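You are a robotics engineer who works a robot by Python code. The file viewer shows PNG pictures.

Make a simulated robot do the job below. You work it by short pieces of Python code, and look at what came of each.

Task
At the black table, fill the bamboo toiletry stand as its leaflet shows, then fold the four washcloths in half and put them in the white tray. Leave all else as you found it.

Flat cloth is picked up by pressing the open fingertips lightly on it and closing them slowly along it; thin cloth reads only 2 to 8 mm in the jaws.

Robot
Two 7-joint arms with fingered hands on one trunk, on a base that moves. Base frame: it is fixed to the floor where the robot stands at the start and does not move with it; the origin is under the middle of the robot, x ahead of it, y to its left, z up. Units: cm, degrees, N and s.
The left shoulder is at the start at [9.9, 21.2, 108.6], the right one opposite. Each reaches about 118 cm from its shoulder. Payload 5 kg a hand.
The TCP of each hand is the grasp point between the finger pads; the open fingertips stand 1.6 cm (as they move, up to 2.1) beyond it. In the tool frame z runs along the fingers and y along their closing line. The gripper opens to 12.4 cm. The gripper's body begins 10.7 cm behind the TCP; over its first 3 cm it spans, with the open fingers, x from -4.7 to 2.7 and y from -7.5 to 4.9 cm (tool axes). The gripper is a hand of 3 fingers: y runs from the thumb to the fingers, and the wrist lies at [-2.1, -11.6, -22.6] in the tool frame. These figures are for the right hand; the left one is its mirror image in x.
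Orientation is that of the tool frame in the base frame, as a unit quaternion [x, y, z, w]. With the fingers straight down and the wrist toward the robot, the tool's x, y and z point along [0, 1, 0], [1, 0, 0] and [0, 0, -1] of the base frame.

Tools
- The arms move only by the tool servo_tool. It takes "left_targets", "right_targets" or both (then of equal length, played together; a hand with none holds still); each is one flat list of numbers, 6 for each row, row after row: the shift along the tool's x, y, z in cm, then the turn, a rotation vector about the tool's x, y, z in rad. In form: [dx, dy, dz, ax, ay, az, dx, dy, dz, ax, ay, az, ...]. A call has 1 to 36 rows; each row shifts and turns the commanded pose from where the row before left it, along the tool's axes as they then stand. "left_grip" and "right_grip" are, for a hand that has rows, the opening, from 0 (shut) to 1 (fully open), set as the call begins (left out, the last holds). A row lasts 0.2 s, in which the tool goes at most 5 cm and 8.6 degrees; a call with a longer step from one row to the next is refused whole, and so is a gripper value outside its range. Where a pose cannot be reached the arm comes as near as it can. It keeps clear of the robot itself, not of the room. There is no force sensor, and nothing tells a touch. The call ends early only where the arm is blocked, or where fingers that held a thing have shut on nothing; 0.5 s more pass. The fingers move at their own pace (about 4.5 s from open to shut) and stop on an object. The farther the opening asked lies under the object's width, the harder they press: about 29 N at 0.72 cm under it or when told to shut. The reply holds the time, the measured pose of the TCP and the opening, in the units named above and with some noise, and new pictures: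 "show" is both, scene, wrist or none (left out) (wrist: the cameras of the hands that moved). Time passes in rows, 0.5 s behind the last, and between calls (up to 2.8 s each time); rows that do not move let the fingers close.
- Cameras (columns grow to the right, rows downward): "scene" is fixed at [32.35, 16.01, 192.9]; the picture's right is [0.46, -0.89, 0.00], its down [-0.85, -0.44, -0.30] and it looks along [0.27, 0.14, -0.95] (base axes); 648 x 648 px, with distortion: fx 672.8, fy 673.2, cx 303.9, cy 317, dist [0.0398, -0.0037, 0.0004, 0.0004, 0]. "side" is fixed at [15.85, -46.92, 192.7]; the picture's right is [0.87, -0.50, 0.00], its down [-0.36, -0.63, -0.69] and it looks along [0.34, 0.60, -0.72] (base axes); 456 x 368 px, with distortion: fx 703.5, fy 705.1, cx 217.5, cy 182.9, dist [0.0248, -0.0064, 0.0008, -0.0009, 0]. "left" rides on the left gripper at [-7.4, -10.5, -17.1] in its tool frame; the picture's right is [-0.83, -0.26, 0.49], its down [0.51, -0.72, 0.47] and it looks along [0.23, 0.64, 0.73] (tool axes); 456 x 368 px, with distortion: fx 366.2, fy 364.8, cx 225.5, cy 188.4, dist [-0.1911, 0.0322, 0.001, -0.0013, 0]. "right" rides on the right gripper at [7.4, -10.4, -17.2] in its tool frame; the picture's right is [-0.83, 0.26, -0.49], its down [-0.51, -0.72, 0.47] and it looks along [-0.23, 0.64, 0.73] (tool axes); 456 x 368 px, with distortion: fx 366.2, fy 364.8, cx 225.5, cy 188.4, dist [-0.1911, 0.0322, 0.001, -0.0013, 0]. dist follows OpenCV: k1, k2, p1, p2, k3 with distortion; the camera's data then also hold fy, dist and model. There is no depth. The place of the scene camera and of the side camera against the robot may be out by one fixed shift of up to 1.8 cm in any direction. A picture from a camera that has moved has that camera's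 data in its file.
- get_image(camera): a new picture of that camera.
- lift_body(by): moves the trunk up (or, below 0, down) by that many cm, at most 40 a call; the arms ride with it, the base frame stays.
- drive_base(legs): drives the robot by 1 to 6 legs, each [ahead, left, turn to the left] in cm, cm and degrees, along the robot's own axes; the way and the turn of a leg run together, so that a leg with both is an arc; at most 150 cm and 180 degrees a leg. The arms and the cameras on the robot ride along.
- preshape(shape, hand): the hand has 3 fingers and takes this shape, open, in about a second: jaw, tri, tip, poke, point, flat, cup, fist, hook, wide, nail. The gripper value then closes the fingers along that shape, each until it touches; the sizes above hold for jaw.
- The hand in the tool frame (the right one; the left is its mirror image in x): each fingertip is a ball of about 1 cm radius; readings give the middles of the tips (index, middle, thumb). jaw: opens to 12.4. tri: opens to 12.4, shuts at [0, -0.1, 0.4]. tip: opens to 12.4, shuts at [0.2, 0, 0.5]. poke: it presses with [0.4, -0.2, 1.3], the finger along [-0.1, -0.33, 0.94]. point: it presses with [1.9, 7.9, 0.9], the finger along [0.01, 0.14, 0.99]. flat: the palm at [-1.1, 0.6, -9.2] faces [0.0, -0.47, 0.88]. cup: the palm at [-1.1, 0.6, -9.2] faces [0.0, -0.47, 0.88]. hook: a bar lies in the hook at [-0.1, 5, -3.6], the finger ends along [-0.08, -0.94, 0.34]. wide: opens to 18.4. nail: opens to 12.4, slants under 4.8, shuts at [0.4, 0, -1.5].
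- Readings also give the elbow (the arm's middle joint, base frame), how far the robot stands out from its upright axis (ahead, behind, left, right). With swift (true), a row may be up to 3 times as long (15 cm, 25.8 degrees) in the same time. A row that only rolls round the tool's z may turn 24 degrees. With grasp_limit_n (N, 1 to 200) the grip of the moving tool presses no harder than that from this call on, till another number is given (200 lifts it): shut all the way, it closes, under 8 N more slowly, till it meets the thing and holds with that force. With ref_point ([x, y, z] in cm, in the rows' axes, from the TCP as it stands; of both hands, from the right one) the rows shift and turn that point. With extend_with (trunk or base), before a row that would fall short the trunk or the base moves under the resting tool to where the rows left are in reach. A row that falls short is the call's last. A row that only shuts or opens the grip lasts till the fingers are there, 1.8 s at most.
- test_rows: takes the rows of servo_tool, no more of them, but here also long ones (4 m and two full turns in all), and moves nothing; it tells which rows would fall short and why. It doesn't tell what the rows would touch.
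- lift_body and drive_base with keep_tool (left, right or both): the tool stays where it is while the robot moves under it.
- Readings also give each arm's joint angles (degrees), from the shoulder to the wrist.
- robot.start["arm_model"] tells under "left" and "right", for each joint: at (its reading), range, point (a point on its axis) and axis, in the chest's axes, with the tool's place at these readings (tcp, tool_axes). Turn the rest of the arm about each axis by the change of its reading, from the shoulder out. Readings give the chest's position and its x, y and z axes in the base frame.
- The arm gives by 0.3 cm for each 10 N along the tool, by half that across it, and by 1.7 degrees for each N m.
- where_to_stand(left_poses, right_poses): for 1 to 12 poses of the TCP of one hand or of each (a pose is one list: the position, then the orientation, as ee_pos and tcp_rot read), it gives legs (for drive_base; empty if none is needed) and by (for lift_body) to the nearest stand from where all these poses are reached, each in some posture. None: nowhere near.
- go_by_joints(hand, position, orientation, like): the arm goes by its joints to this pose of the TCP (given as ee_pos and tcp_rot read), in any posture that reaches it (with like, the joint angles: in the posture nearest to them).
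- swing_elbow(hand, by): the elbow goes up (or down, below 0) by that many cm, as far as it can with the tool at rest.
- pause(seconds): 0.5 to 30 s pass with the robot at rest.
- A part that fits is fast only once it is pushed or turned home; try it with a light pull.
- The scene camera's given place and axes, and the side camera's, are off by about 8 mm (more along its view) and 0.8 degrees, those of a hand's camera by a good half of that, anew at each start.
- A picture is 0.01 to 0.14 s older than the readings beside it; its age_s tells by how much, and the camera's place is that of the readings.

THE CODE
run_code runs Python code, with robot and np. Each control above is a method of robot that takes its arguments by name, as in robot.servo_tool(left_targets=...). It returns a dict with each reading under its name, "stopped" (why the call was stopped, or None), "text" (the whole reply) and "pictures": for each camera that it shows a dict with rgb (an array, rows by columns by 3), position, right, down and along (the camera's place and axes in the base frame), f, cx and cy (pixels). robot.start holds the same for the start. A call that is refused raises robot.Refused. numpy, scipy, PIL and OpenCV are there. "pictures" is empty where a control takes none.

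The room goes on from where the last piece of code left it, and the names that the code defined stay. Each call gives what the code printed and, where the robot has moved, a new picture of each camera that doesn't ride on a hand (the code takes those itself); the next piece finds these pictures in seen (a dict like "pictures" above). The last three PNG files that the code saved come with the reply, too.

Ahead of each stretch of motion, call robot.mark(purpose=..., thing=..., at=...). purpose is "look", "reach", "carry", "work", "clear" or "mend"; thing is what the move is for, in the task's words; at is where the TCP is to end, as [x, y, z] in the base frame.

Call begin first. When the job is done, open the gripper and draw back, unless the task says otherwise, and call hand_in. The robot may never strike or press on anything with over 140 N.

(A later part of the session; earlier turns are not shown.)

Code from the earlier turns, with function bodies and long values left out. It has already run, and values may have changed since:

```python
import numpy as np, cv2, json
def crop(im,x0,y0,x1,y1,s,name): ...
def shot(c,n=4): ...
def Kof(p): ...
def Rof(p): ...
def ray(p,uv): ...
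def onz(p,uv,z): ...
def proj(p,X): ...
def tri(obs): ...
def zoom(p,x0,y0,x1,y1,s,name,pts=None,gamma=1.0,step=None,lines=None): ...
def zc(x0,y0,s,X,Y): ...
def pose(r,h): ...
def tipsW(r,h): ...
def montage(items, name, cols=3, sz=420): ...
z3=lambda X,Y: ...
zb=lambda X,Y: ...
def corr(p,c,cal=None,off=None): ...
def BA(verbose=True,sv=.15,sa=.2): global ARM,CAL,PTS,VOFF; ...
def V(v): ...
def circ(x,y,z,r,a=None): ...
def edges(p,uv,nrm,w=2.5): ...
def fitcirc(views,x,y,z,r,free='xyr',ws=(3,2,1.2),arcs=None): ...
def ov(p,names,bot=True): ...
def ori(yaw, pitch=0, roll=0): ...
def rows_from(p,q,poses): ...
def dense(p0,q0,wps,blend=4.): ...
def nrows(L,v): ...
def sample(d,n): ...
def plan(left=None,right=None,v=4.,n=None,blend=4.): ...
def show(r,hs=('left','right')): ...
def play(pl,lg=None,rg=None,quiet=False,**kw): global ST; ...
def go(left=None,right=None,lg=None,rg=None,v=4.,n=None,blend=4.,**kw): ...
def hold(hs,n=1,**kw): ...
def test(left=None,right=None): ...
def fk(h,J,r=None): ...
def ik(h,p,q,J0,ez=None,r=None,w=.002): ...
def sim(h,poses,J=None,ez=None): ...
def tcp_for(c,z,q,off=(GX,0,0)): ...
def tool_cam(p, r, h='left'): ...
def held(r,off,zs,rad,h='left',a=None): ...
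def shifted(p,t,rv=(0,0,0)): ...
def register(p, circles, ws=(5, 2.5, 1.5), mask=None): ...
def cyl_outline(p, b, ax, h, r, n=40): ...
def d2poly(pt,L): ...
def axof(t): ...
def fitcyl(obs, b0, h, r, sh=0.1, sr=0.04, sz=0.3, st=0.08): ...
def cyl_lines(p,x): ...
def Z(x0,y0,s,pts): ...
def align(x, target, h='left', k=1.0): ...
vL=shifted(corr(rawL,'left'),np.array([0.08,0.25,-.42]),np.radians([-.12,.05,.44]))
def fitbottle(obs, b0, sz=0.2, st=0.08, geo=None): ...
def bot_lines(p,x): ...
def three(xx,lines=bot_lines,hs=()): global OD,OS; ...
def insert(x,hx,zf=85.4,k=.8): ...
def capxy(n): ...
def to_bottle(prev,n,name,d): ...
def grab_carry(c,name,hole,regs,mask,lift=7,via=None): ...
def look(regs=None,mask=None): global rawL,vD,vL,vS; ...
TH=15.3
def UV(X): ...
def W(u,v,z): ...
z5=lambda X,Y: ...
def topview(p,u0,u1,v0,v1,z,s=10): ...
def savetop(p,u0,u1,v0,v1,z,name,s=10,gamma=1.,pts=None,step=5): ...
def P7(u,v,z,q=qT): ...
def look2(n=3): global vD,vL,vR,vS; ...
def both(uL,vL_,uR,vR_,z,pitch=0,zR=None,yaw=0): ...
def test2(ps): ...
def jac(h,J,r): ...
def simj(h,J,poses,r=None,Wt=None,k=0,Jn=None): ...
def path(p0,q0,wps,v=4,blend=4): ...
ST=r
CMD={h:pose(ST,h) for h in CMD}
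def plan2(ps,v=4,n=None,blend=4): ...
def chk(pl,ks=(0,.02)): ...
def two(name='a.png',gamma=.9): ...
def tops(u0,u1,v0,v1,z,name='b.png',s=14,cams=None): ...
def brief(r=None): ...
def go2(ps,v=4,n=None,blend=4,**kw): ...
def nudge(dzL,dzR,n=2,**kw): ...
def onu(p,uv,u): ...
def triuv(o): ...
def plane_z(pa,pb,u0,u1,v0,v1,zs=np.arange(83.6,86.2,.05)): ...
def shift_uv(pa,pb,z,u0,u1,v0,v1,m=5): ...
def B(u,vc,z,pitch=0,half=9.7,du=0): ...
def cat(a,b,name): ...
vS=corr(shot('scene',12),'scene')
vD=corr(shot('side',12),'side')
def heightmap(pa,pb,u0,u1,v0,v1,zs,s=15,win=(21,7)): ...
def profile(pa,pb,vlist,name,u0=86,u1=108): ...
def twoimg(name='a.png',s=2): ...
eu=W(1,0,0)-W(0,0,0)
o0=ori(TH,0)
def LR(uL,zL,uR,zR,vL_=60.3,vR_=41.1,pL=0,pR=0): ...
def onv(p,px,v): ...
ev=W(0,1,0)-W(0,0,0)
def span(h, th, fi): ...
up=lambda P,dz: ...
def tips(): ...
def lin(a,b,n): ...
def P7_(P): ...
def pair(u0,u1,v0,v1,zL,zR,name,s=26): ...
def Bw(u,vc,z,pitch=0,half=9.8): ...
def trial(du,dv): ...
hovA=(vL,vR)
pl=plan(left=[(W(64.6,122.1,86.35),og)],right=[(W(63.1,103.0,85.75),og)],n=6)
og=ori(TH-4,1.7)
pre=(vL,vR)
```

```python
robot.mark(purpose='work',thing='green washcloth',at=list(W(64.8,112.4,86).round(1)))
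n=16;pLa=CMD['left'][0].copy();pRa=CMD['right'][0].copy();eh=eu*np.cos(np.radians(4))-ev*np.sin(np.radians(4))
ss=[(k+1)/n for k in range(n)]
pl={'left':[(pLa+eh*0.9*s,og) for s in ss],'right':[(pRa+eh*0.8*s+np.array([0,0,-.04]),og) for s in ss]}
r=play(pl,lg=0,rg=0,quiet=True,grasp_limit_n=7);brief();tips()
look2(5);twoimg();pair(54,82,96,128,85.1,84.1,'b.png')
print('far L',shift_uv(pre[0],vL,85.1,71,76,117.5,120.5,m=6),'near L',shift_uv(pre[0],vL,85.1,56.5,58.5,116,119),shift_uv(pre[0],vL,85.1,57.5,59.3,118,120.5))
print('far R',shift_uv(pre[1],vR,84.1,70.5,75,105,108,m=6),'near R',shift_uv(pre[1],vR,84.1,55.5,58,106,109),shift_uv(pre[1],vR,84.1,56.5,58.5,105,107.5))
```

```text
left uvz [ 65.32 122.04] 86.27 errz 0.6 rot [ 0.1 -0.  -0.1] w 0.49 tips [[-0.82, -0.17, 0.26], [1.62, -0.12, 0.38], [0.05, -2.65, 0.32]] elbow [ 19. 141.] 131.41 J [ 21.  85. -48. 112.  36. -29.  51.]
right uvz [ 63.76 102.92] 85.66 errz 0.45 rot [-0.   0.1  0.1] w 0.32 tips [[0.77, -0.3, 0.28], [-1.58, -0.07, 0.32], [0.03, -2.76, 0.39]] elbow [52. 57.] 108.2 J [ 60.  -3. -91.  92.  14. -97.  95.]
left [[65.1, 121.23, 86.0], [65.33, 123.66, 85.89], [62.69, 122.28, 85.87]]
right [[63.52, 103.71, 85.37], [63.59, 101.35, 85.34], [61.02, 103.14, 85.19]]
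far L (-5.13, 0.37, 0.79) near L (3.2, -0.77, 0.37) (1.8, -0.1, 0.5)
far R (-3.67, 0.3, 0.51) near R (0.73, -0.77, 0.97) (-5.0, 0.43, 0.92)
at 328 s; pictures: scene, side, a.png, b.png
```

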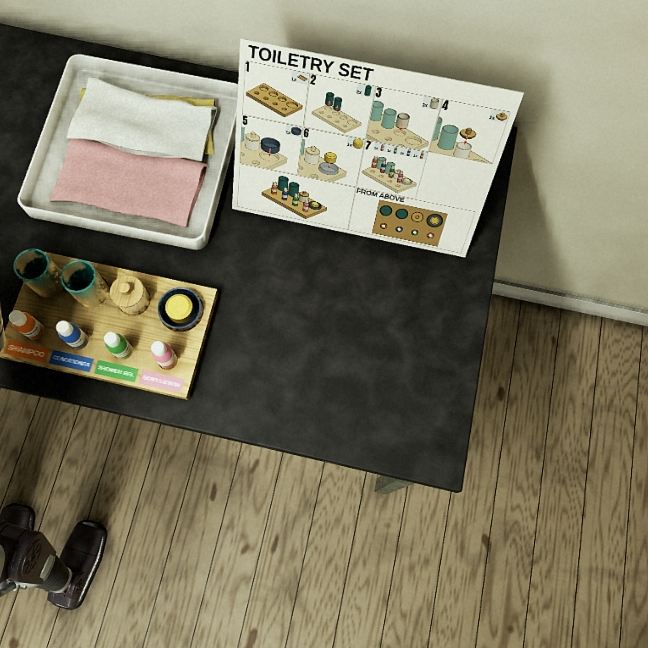

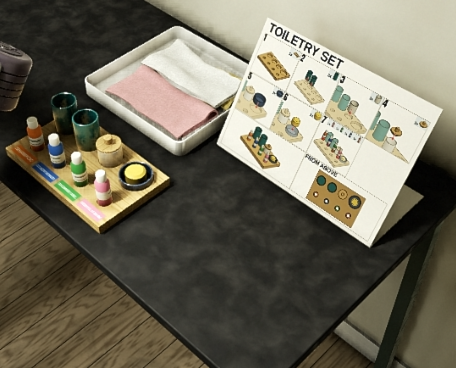

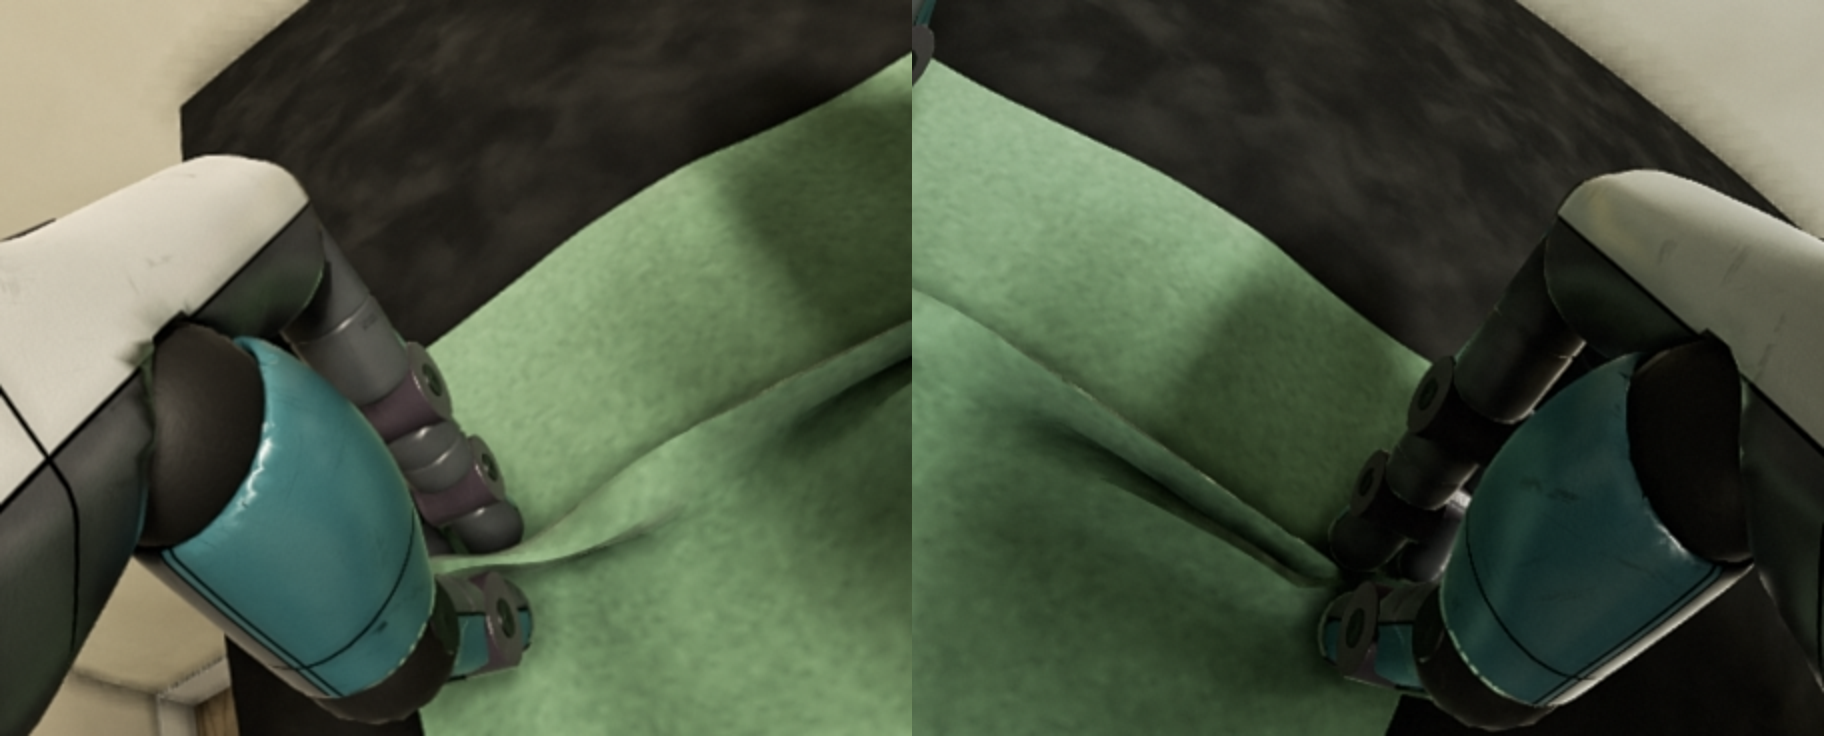

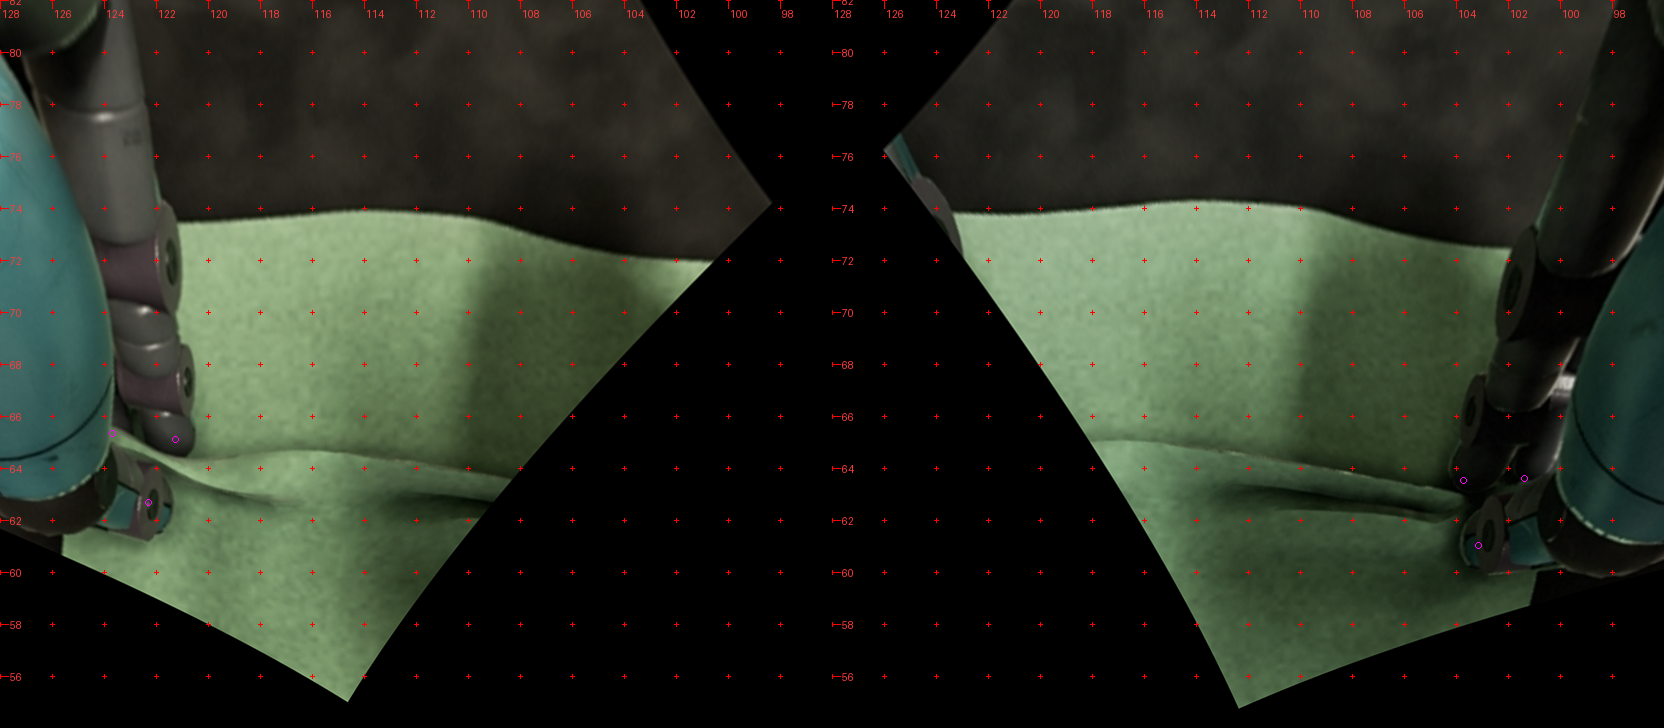

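```python
robot.mark(purpose='work',thing='green washcloth',at=list(W(65,112.4,100).round(1)))
pLa=CMD['left'][0].copy();pRa=CMD['right'][0].copy()
dz=[0,.15,.6,1.4,2.6,4.1,5.7,7,7.8]
r=play({'left':[(pLa+[0,0,d+.3*min(d,1)],og) for d in dz],'right':[(pRa+[0,0,d+.3*min(d,1)],og) for d in dz]},lg=0,rg=0,quiet=True,grasp_limit_n=13);brief();tips()
look2(4);twoimg()
```

```text
left uvz [ 65.45 122.03] 94.15 errz 0.38 rot [ 0.  -0.1 -0.1] w 0.49 tips [[-0.89, -0.14, 0.35], [1.45, -0.04, 0.37], [-0.09, -2.52, 0.3]] elbow [ 18. 141.] 137.21 J [ 23.  92. -46. 118.  45. -31.  49.]
right uvz [ 64.06 102.88] 93.53 errz 0.22 rot [ 0.  -0.4  0.1] w 0.14 tips [[0.94, -0.34, 0.31], [-1.62, -0.04, 0.43], [0.09, -2.47, 0.4]] elbow [54. 58.] 110.91 J [  63.   -4.  -87.   98.   17. -104.   93.]
left [[65.26, 121.16, 93.8], [65.53, 123.48, 93.78], [62.94, 122.12, 93.77]]
right [[63.79, 103.84, 93.21], [63.93, 101.27, 93.1], [61.62, 103.14, 93.04]]
at 330 s; pictures: scene, side, a.png
```

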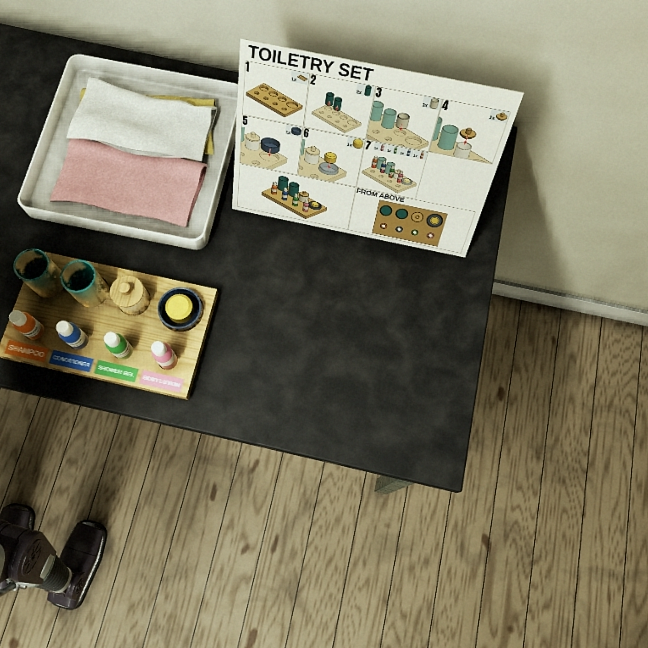

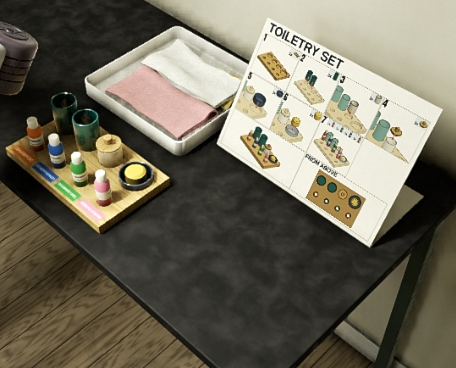

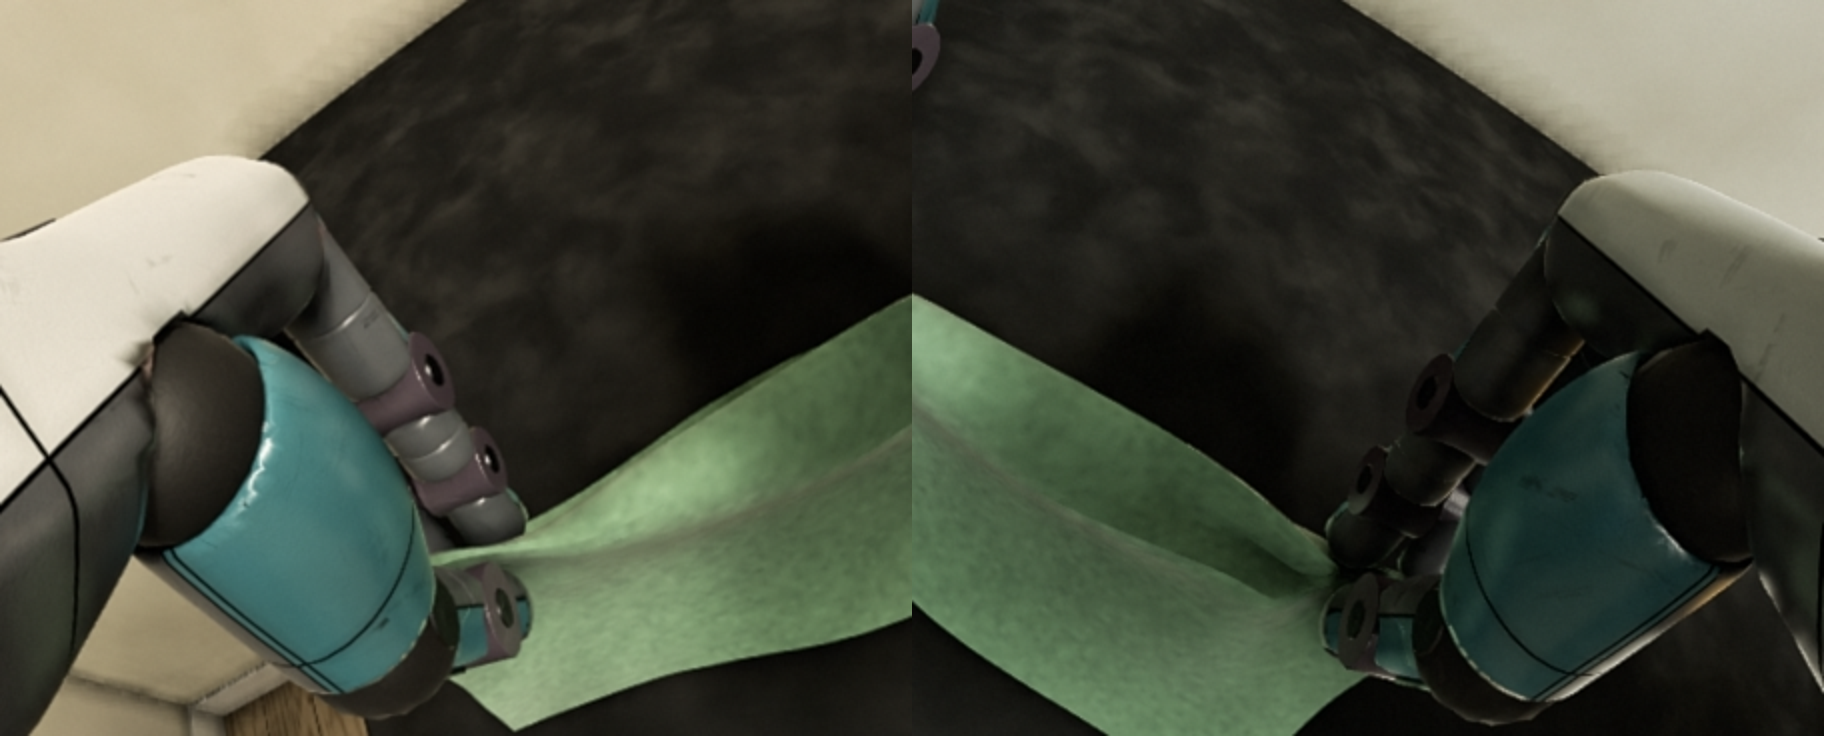

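```python
robot.mark(purpose='carry',thing='green washcloth',at=list(W(92,49.7,89.3).round(1)))
def Bg(u,vc,z,yaw=0,pitch=0,half=9.6):
    d=np.radians(-yaw)
    return (W(u+half*np.sin(d)+.25,vc+half*np.cos(d),z),ori(TH+yaw,pitch)),(W(u-half*np.sin(d),vc-half*np.cos(d),z-.8),ori(TH+yaw,pitch))
way=[Bg(65.5,112.3,100,-4,1.5),Bg(73,106,103.8,-3,1),Bg(81,80,104,-1),Bg(80.5,60,103.5),Bg(77.6,49.8,102.3)]
pl=plan2(way,v=3.6,blend=6);ok=chk(pl,ks=(0,))
if ok:
    r=play(pl,quiet=True);brief();tips()
    look2(4);twoimg()
    zoom(vD,90,30,230,160,7,'c.png');zoom(vS,0,100,200,300,5,'b.png')
```

```text
24 every row is in reach
left 
left 0 end J [  58.   12.  -61.  105.   18. -101.   64.] err 0.0 end elbow [ 53. 100.] 109.0 lowest [ 53. 100.] 109.0
right 0 end J [ 62.  67. -65. 117.  45. -64.  54.] err 0.0 end elbow [33.  8.] 126.0 lowest [55. 58.] 111.0
left uvz [77.52 59.41] 102.75 errz 0.45 rot [ 0.  -0.3 -0.2] w 0.49 tips [[-0.89, -0.14, 0.35], [1.45, -0.04, 0.37], [-0.09, -2.52, 0.3]] elbow [ 53. 101.] 109.3 J [  59.   13.  -62.  106.   19. -101.   65.]
right uvz [77.59 40.18] 102.02 errz 0.52 rot [ 0.  -0.2 -0. ] w 0.1 tips [[0.9, -0.23, 0.3], [-1.62, -0.04, 0.43], [0.09, -2.47, 0.4]] elbow [34.  8.] 129.92 J [ 74.  69. -79. 117.  46. -61.  58.]
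left [[77.38, 58.52, 102.4], [77.49, 60.86, 102.38], [75.01, 59.33, 102.44]]
right [[77.36, 41.08, 101.72], [77.55, 38.56, 101.59], [75.12, 40.27, 101.61]]
at 336 s; pictures: scene, side, a.png, c.png, b.png
```

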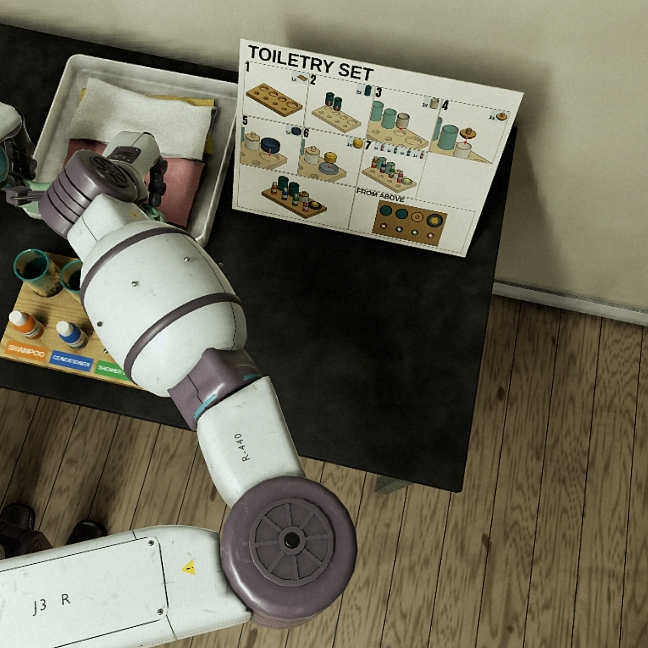

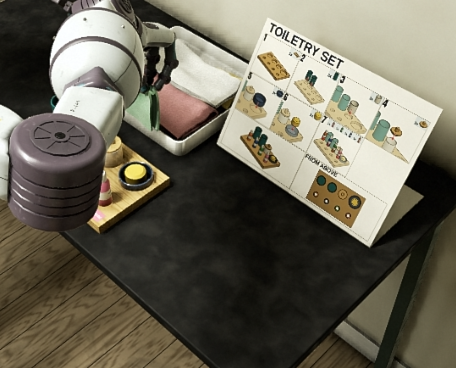

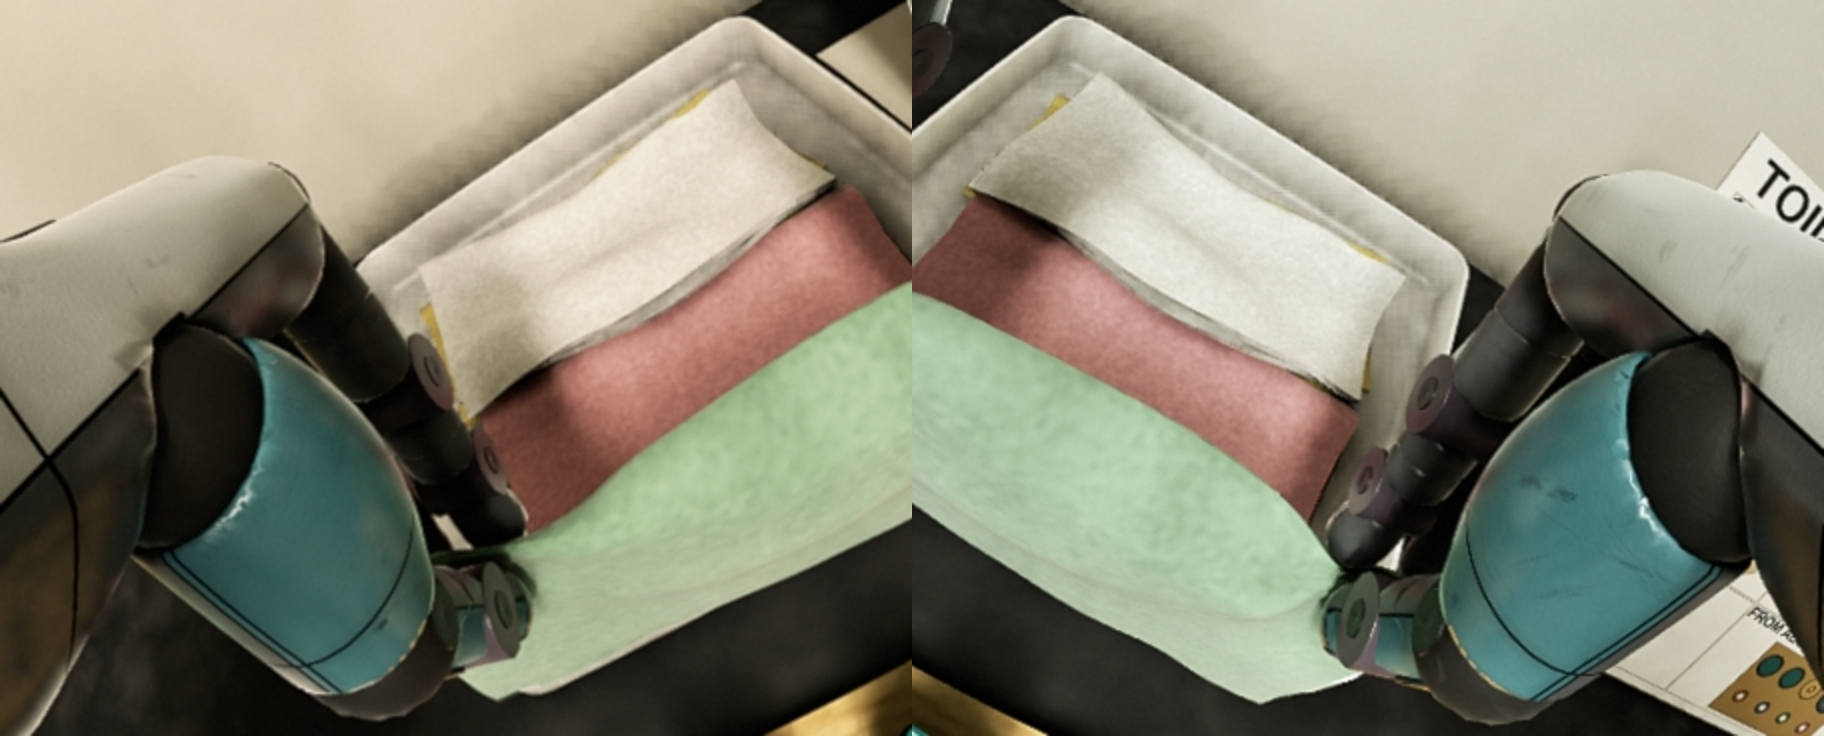

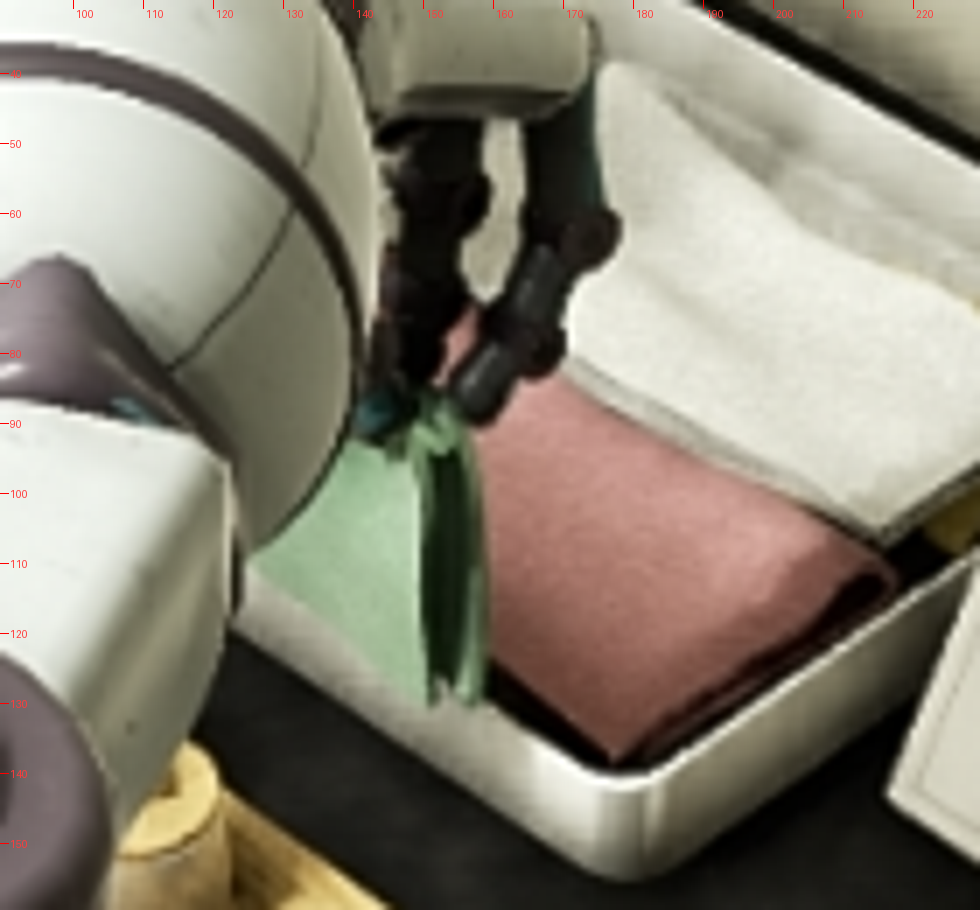

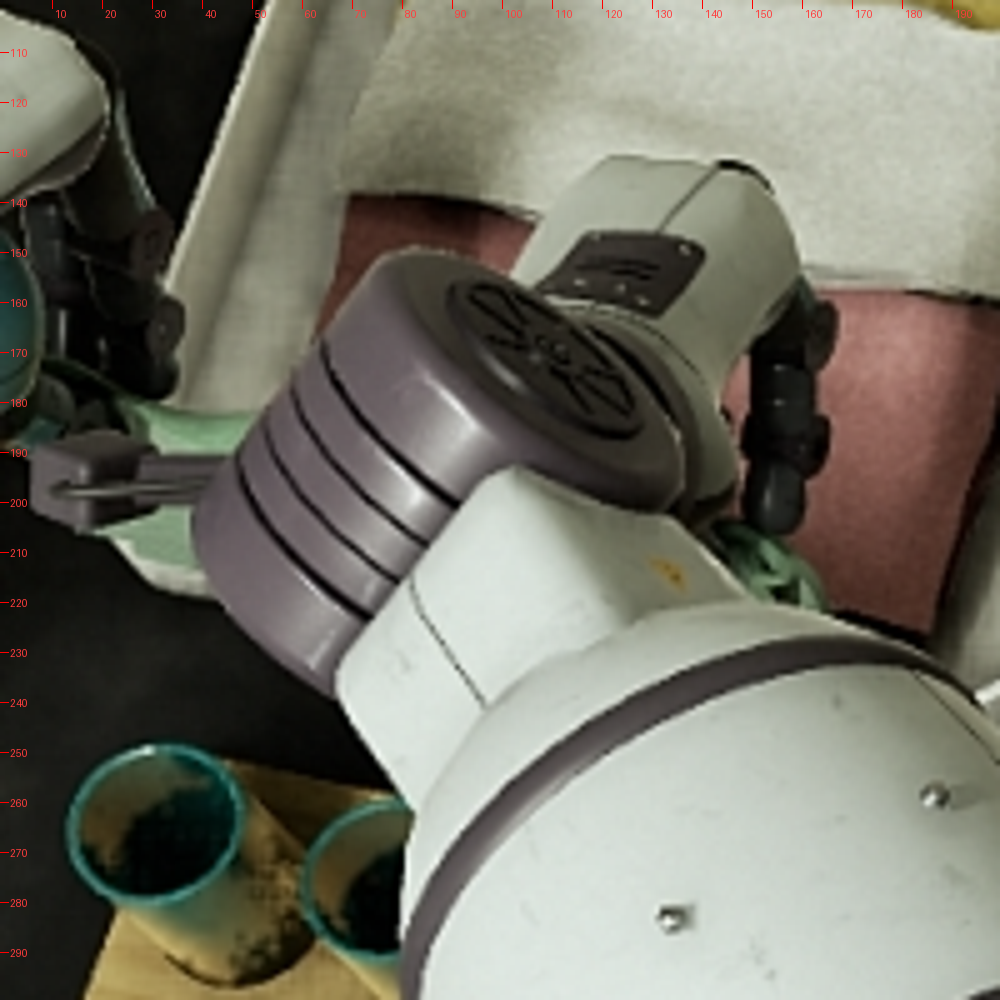

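```python
X=triuv([(vL,(248.5,350.3)),(vS,(19.5,206))]);print(tipsW(ST,'left').mean(0)[2]-X[2])
X=triuv([(vR,(173.5,351.5)),(vD,(151,130))]);print(tipsW(ST,'right').mean(0)[2]-X[2])
for v in (38,39,40): print(onv(vD,(157,130),v))
vS8=corr(shot('scene',8),'scene');zoom(vS8,0,170,60,230,14,'a.png',gamma=.8)
for z in (90,91,92,93,94): 
    X=onz(vL,(248.5,350.3),z);print(z,UV(X).round(1),proj(vS8,X).round(1))
```

```text
[77.4 66. ] 87.5 [array([ 0.7, -4.2]), array([-1.8,  1.5])]
14.883677122164059
[74.7 38.6] 91.3 [array([ 1.6, -1.7]), array([-0.7,  0.4])]
10.343853560507526
[76. 38. 91.]
[76.8 39.  89.8]
[77.7 40.  88.6]
90 [76.3 65.2] [ 14.3 207.7]
91 [76.  64.8] [ 13.6 207.1]
92 [75.7 64.3] [ 13.  206.5]
93 [75.4 63.9] [ 12.3 205.9]
94 [75.1 63.5] [ 11.6 205.3]
at 336 s; pictures: a.png
```

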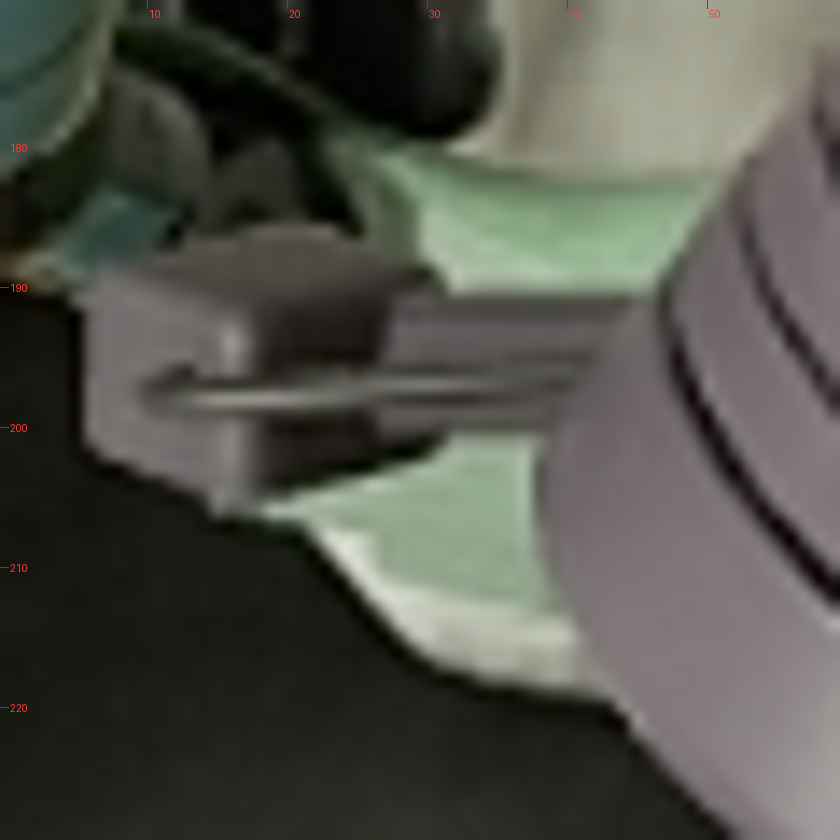

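```python
def G(u,z): return LR(u,z,u,z-.85,59.5,40.3)
p1=plan2([G(76.4,101.2),G(76.1,98.8)],n=5,blend=1.2)
sv=dict(CMD)
for h in p1: CMD[h]=p1[h][-1]
p2=plan2([G(78.3,97.4),G(82.5,95.4),G(87.3,92.7),G(92.2,89.7)],v=1.6,blend=2);CMD.update(sv)
pl={h:p1[h]+p2[h] for h in p1};ok=chk(pl,ks=(0,))
if ok:
    r=play(pl,quiet=True);brief();tips()
    look2(4);twoimg()
    zoom(vD,130,50,240,160,9,'c.png');tops(74,108,31,69,87,'b.png',s=20,cams=(vS,vL))
```

```text
20 every row is in reach
left 
left 0 end J [ 60.   8. -64.  75.  17. -75.  58.] err 0.0 end elbow [54. 97.] 109.0 lowest [ 51. 102.] 107.0
right 0 end J [ 70.  51. -82.  86.  45. -48.  50.] err 0.0 end elbow [44. 16.] 123.0 lowest [44. 16.] 123.0
left uvz [92.23 59.42] 89.8 errz 0.47 rot [ 0.  -0.2 -0.3] w 0.49 tips [[-0.89, -0.14, 0.35], [1.45, -0.04, 0.37], [-0.09, -2.52, 0.3]] elbow [54. 97.] 109.3 J [ 59.   8. -63.  76.  17. -76.  57.]
right uvz [92.26 40.11] 88.88 errz 0.61 rot [-0.  -0.3 -0. ] w 0.1 tips [[0.9, -0.23, 0.3], [-1.62, -0.04, 0.43], [0.09, -2.47, 0.4]] elbow [44. 16.] 123.51 J [ 71.  52. -83.  87.  45. -48.  50.]
left [[92.08, 58.53, 89.45], [92.2, 60.87, 89.43], [89.71, 59.34, 89.49]]
right [[92.03, 41.01, 88.58], [92.22, 38.48, 88.45], [89.79, 40.2, 88.47]]
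at 340 s; pictures: scene, side, a.png, c.png, b.png
```

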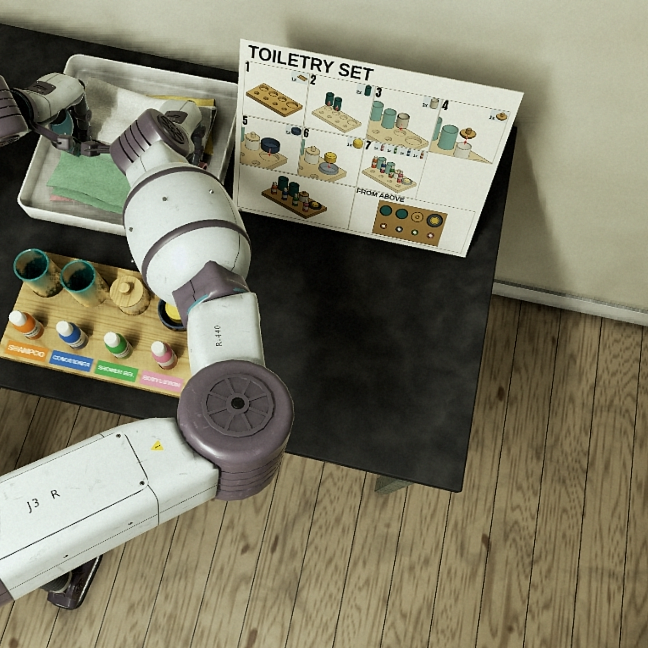

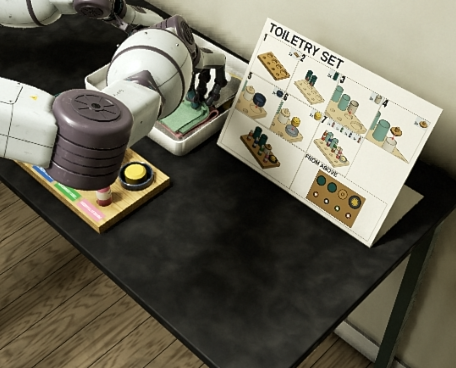

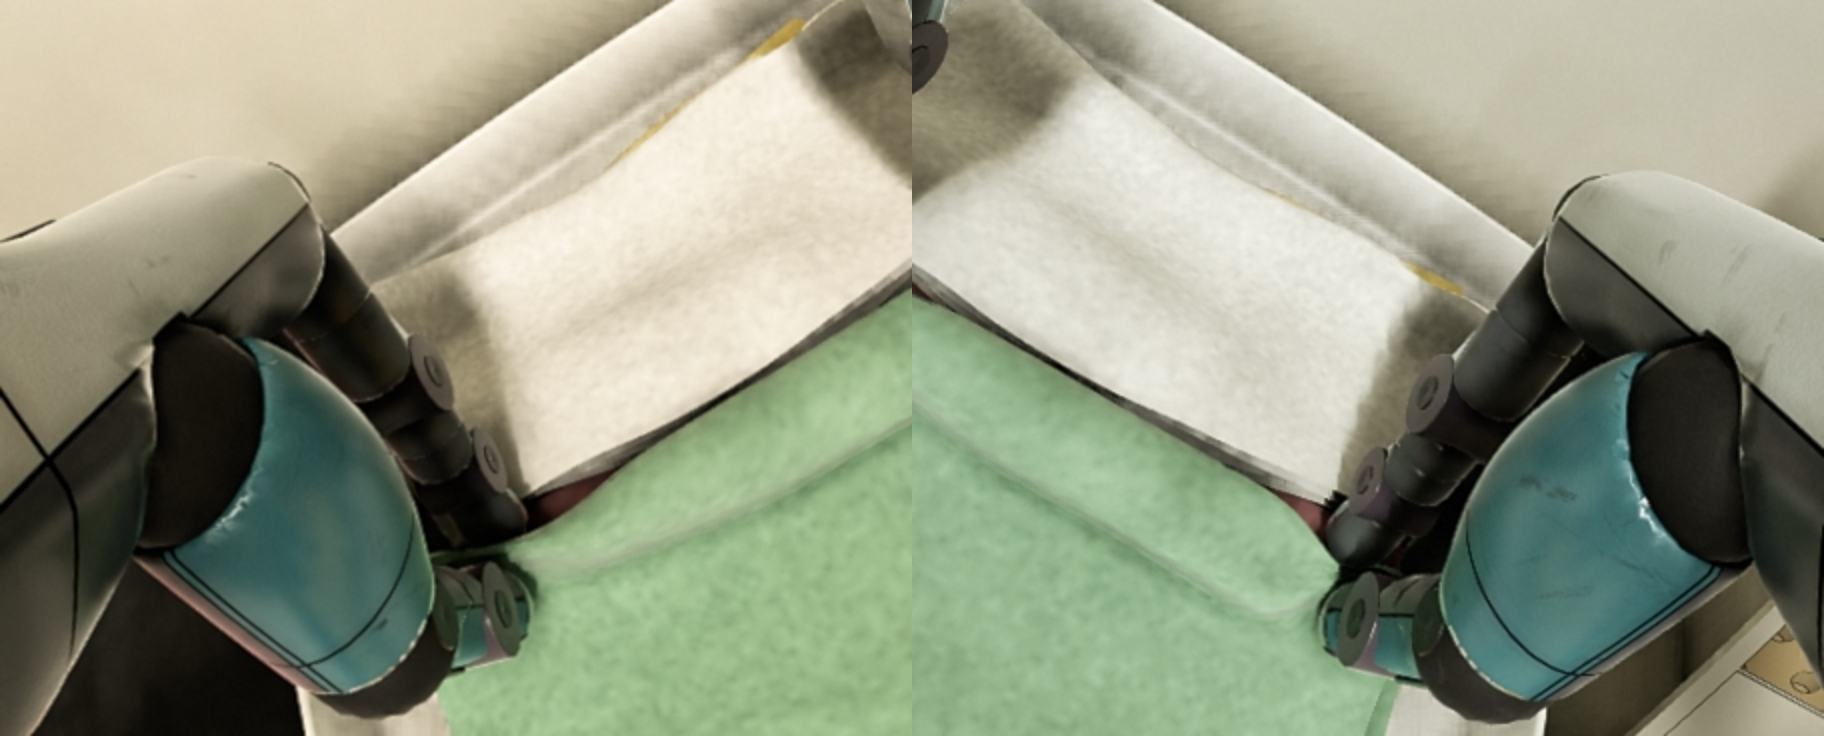

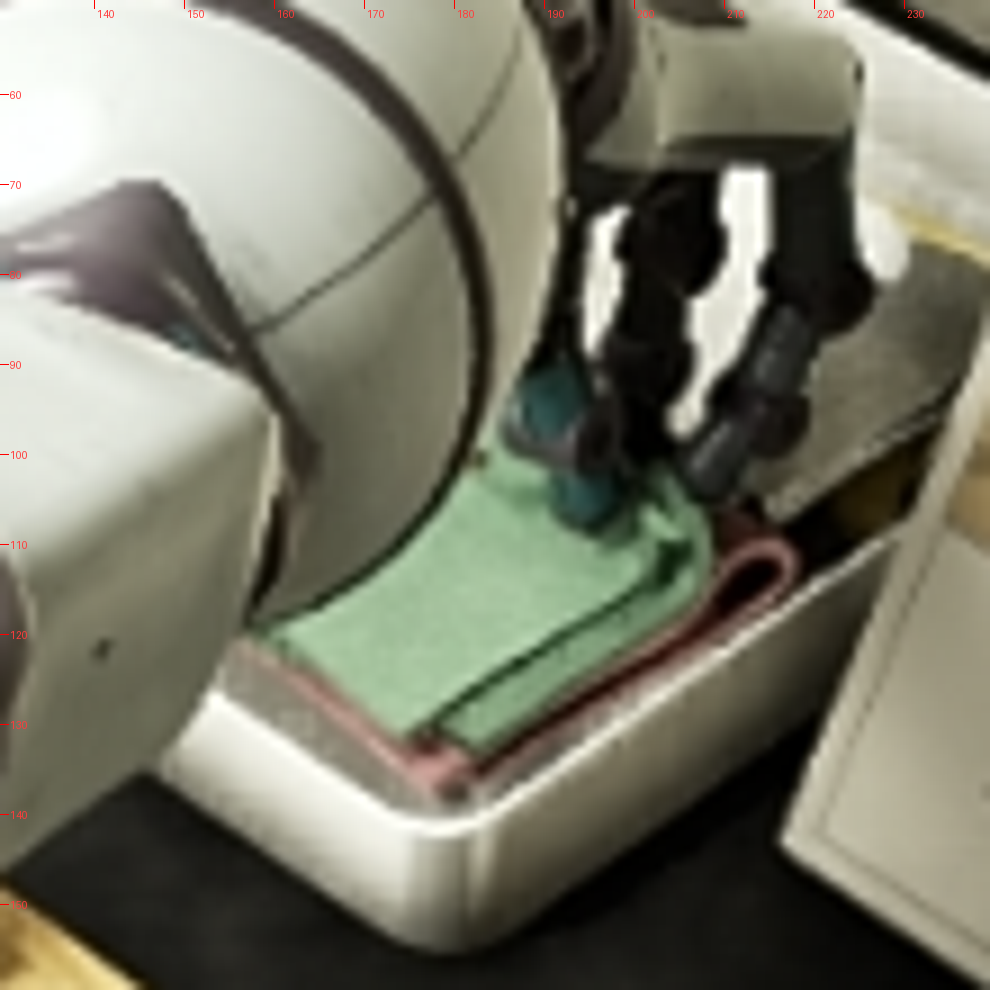

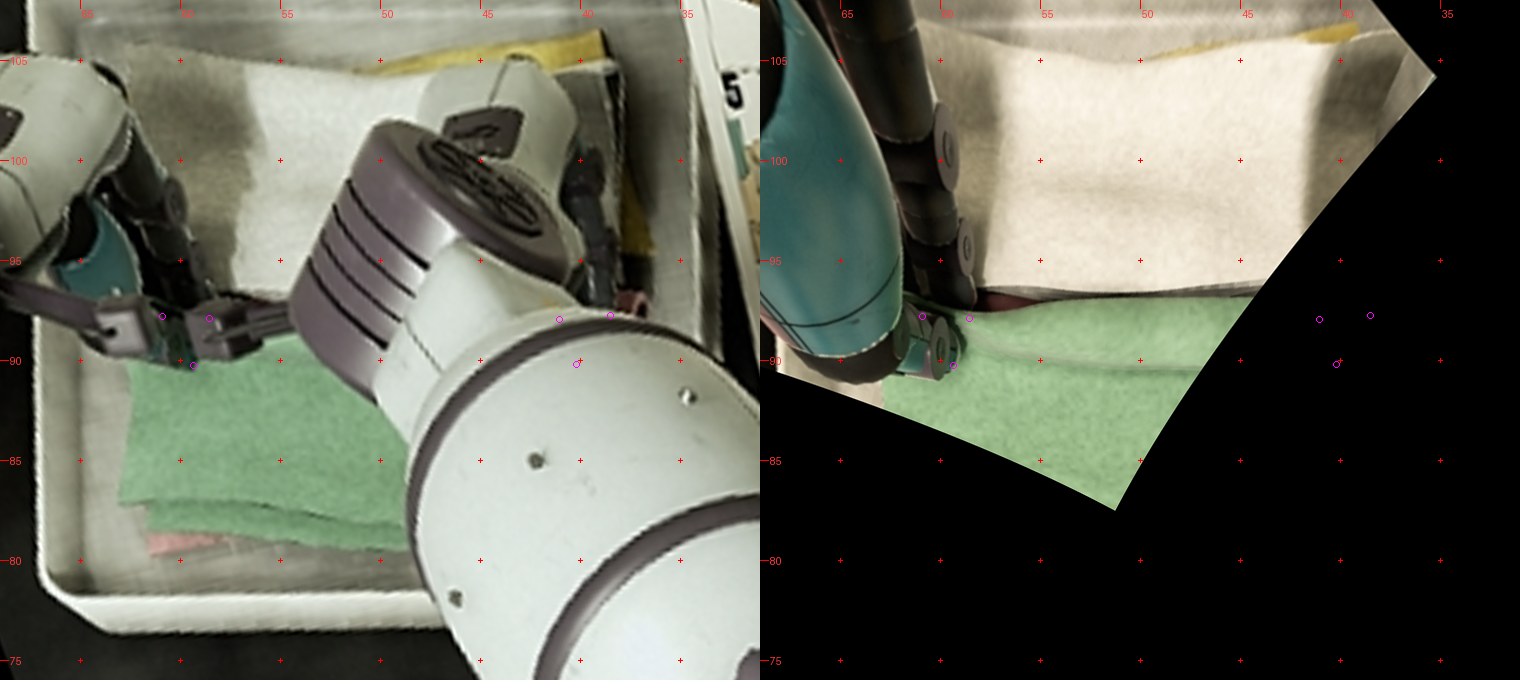

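```python
robot.mark(purpose='clear',thing='green washcloth',at=list(W(90,50,99).round(1)))
pLa=CMD['left'][0].copy();pRa=CMD['right'][0].copy()
path_=[(0,0),(0,0),(.1,.3),(.2,1.0),(.3,2.1),(.2,3.6),(-.1,5.4),(-.7,7.1),(-1.4,8.4),(-1.9,9)]
r=play({'left':[(pLa+eu*a+[0,0,b],o0) for a,b in path_],'right':[(pRa+eu*a+[0,0,b],o0) for a,b in path_]},lg=7,rg=7,quiet=True);brief()
look2(4);twoimg()
zoom(vD,130,50,240,160,9,'c.png');tops(74,108,31,69,87.5,'b.png',s=20,cams=(vS,vR))
```

```text
left uvz [90.28 59.41] 98.77 errz 0.44 rot [ 0.  -0.2 -0.3] w 7.07 tips [[-0.9, 4.54, 0.49], [1.51, 4.44, 0.51], [-0.01, -4.56, 0.45]] elbow [55. 98.] 111.6 J [ 62.   9. -61.  84.  20. -86.  57.]
right uvz [90.27 40.15] 97.74 errz 0.47 rot [-0.  -0.3 -0. ] w 6.89 tips [[0.9, 4.44, 0.56], [-1.59, 4.51, 0.52], [0.01, -4.66, 0.37]] elbow [43. 13.] 127.18 J [ 76.  56. -81.  96.  49. -55.  50.]
at 344 s; pictures: scene, side, a.png, c.png, b.png
```

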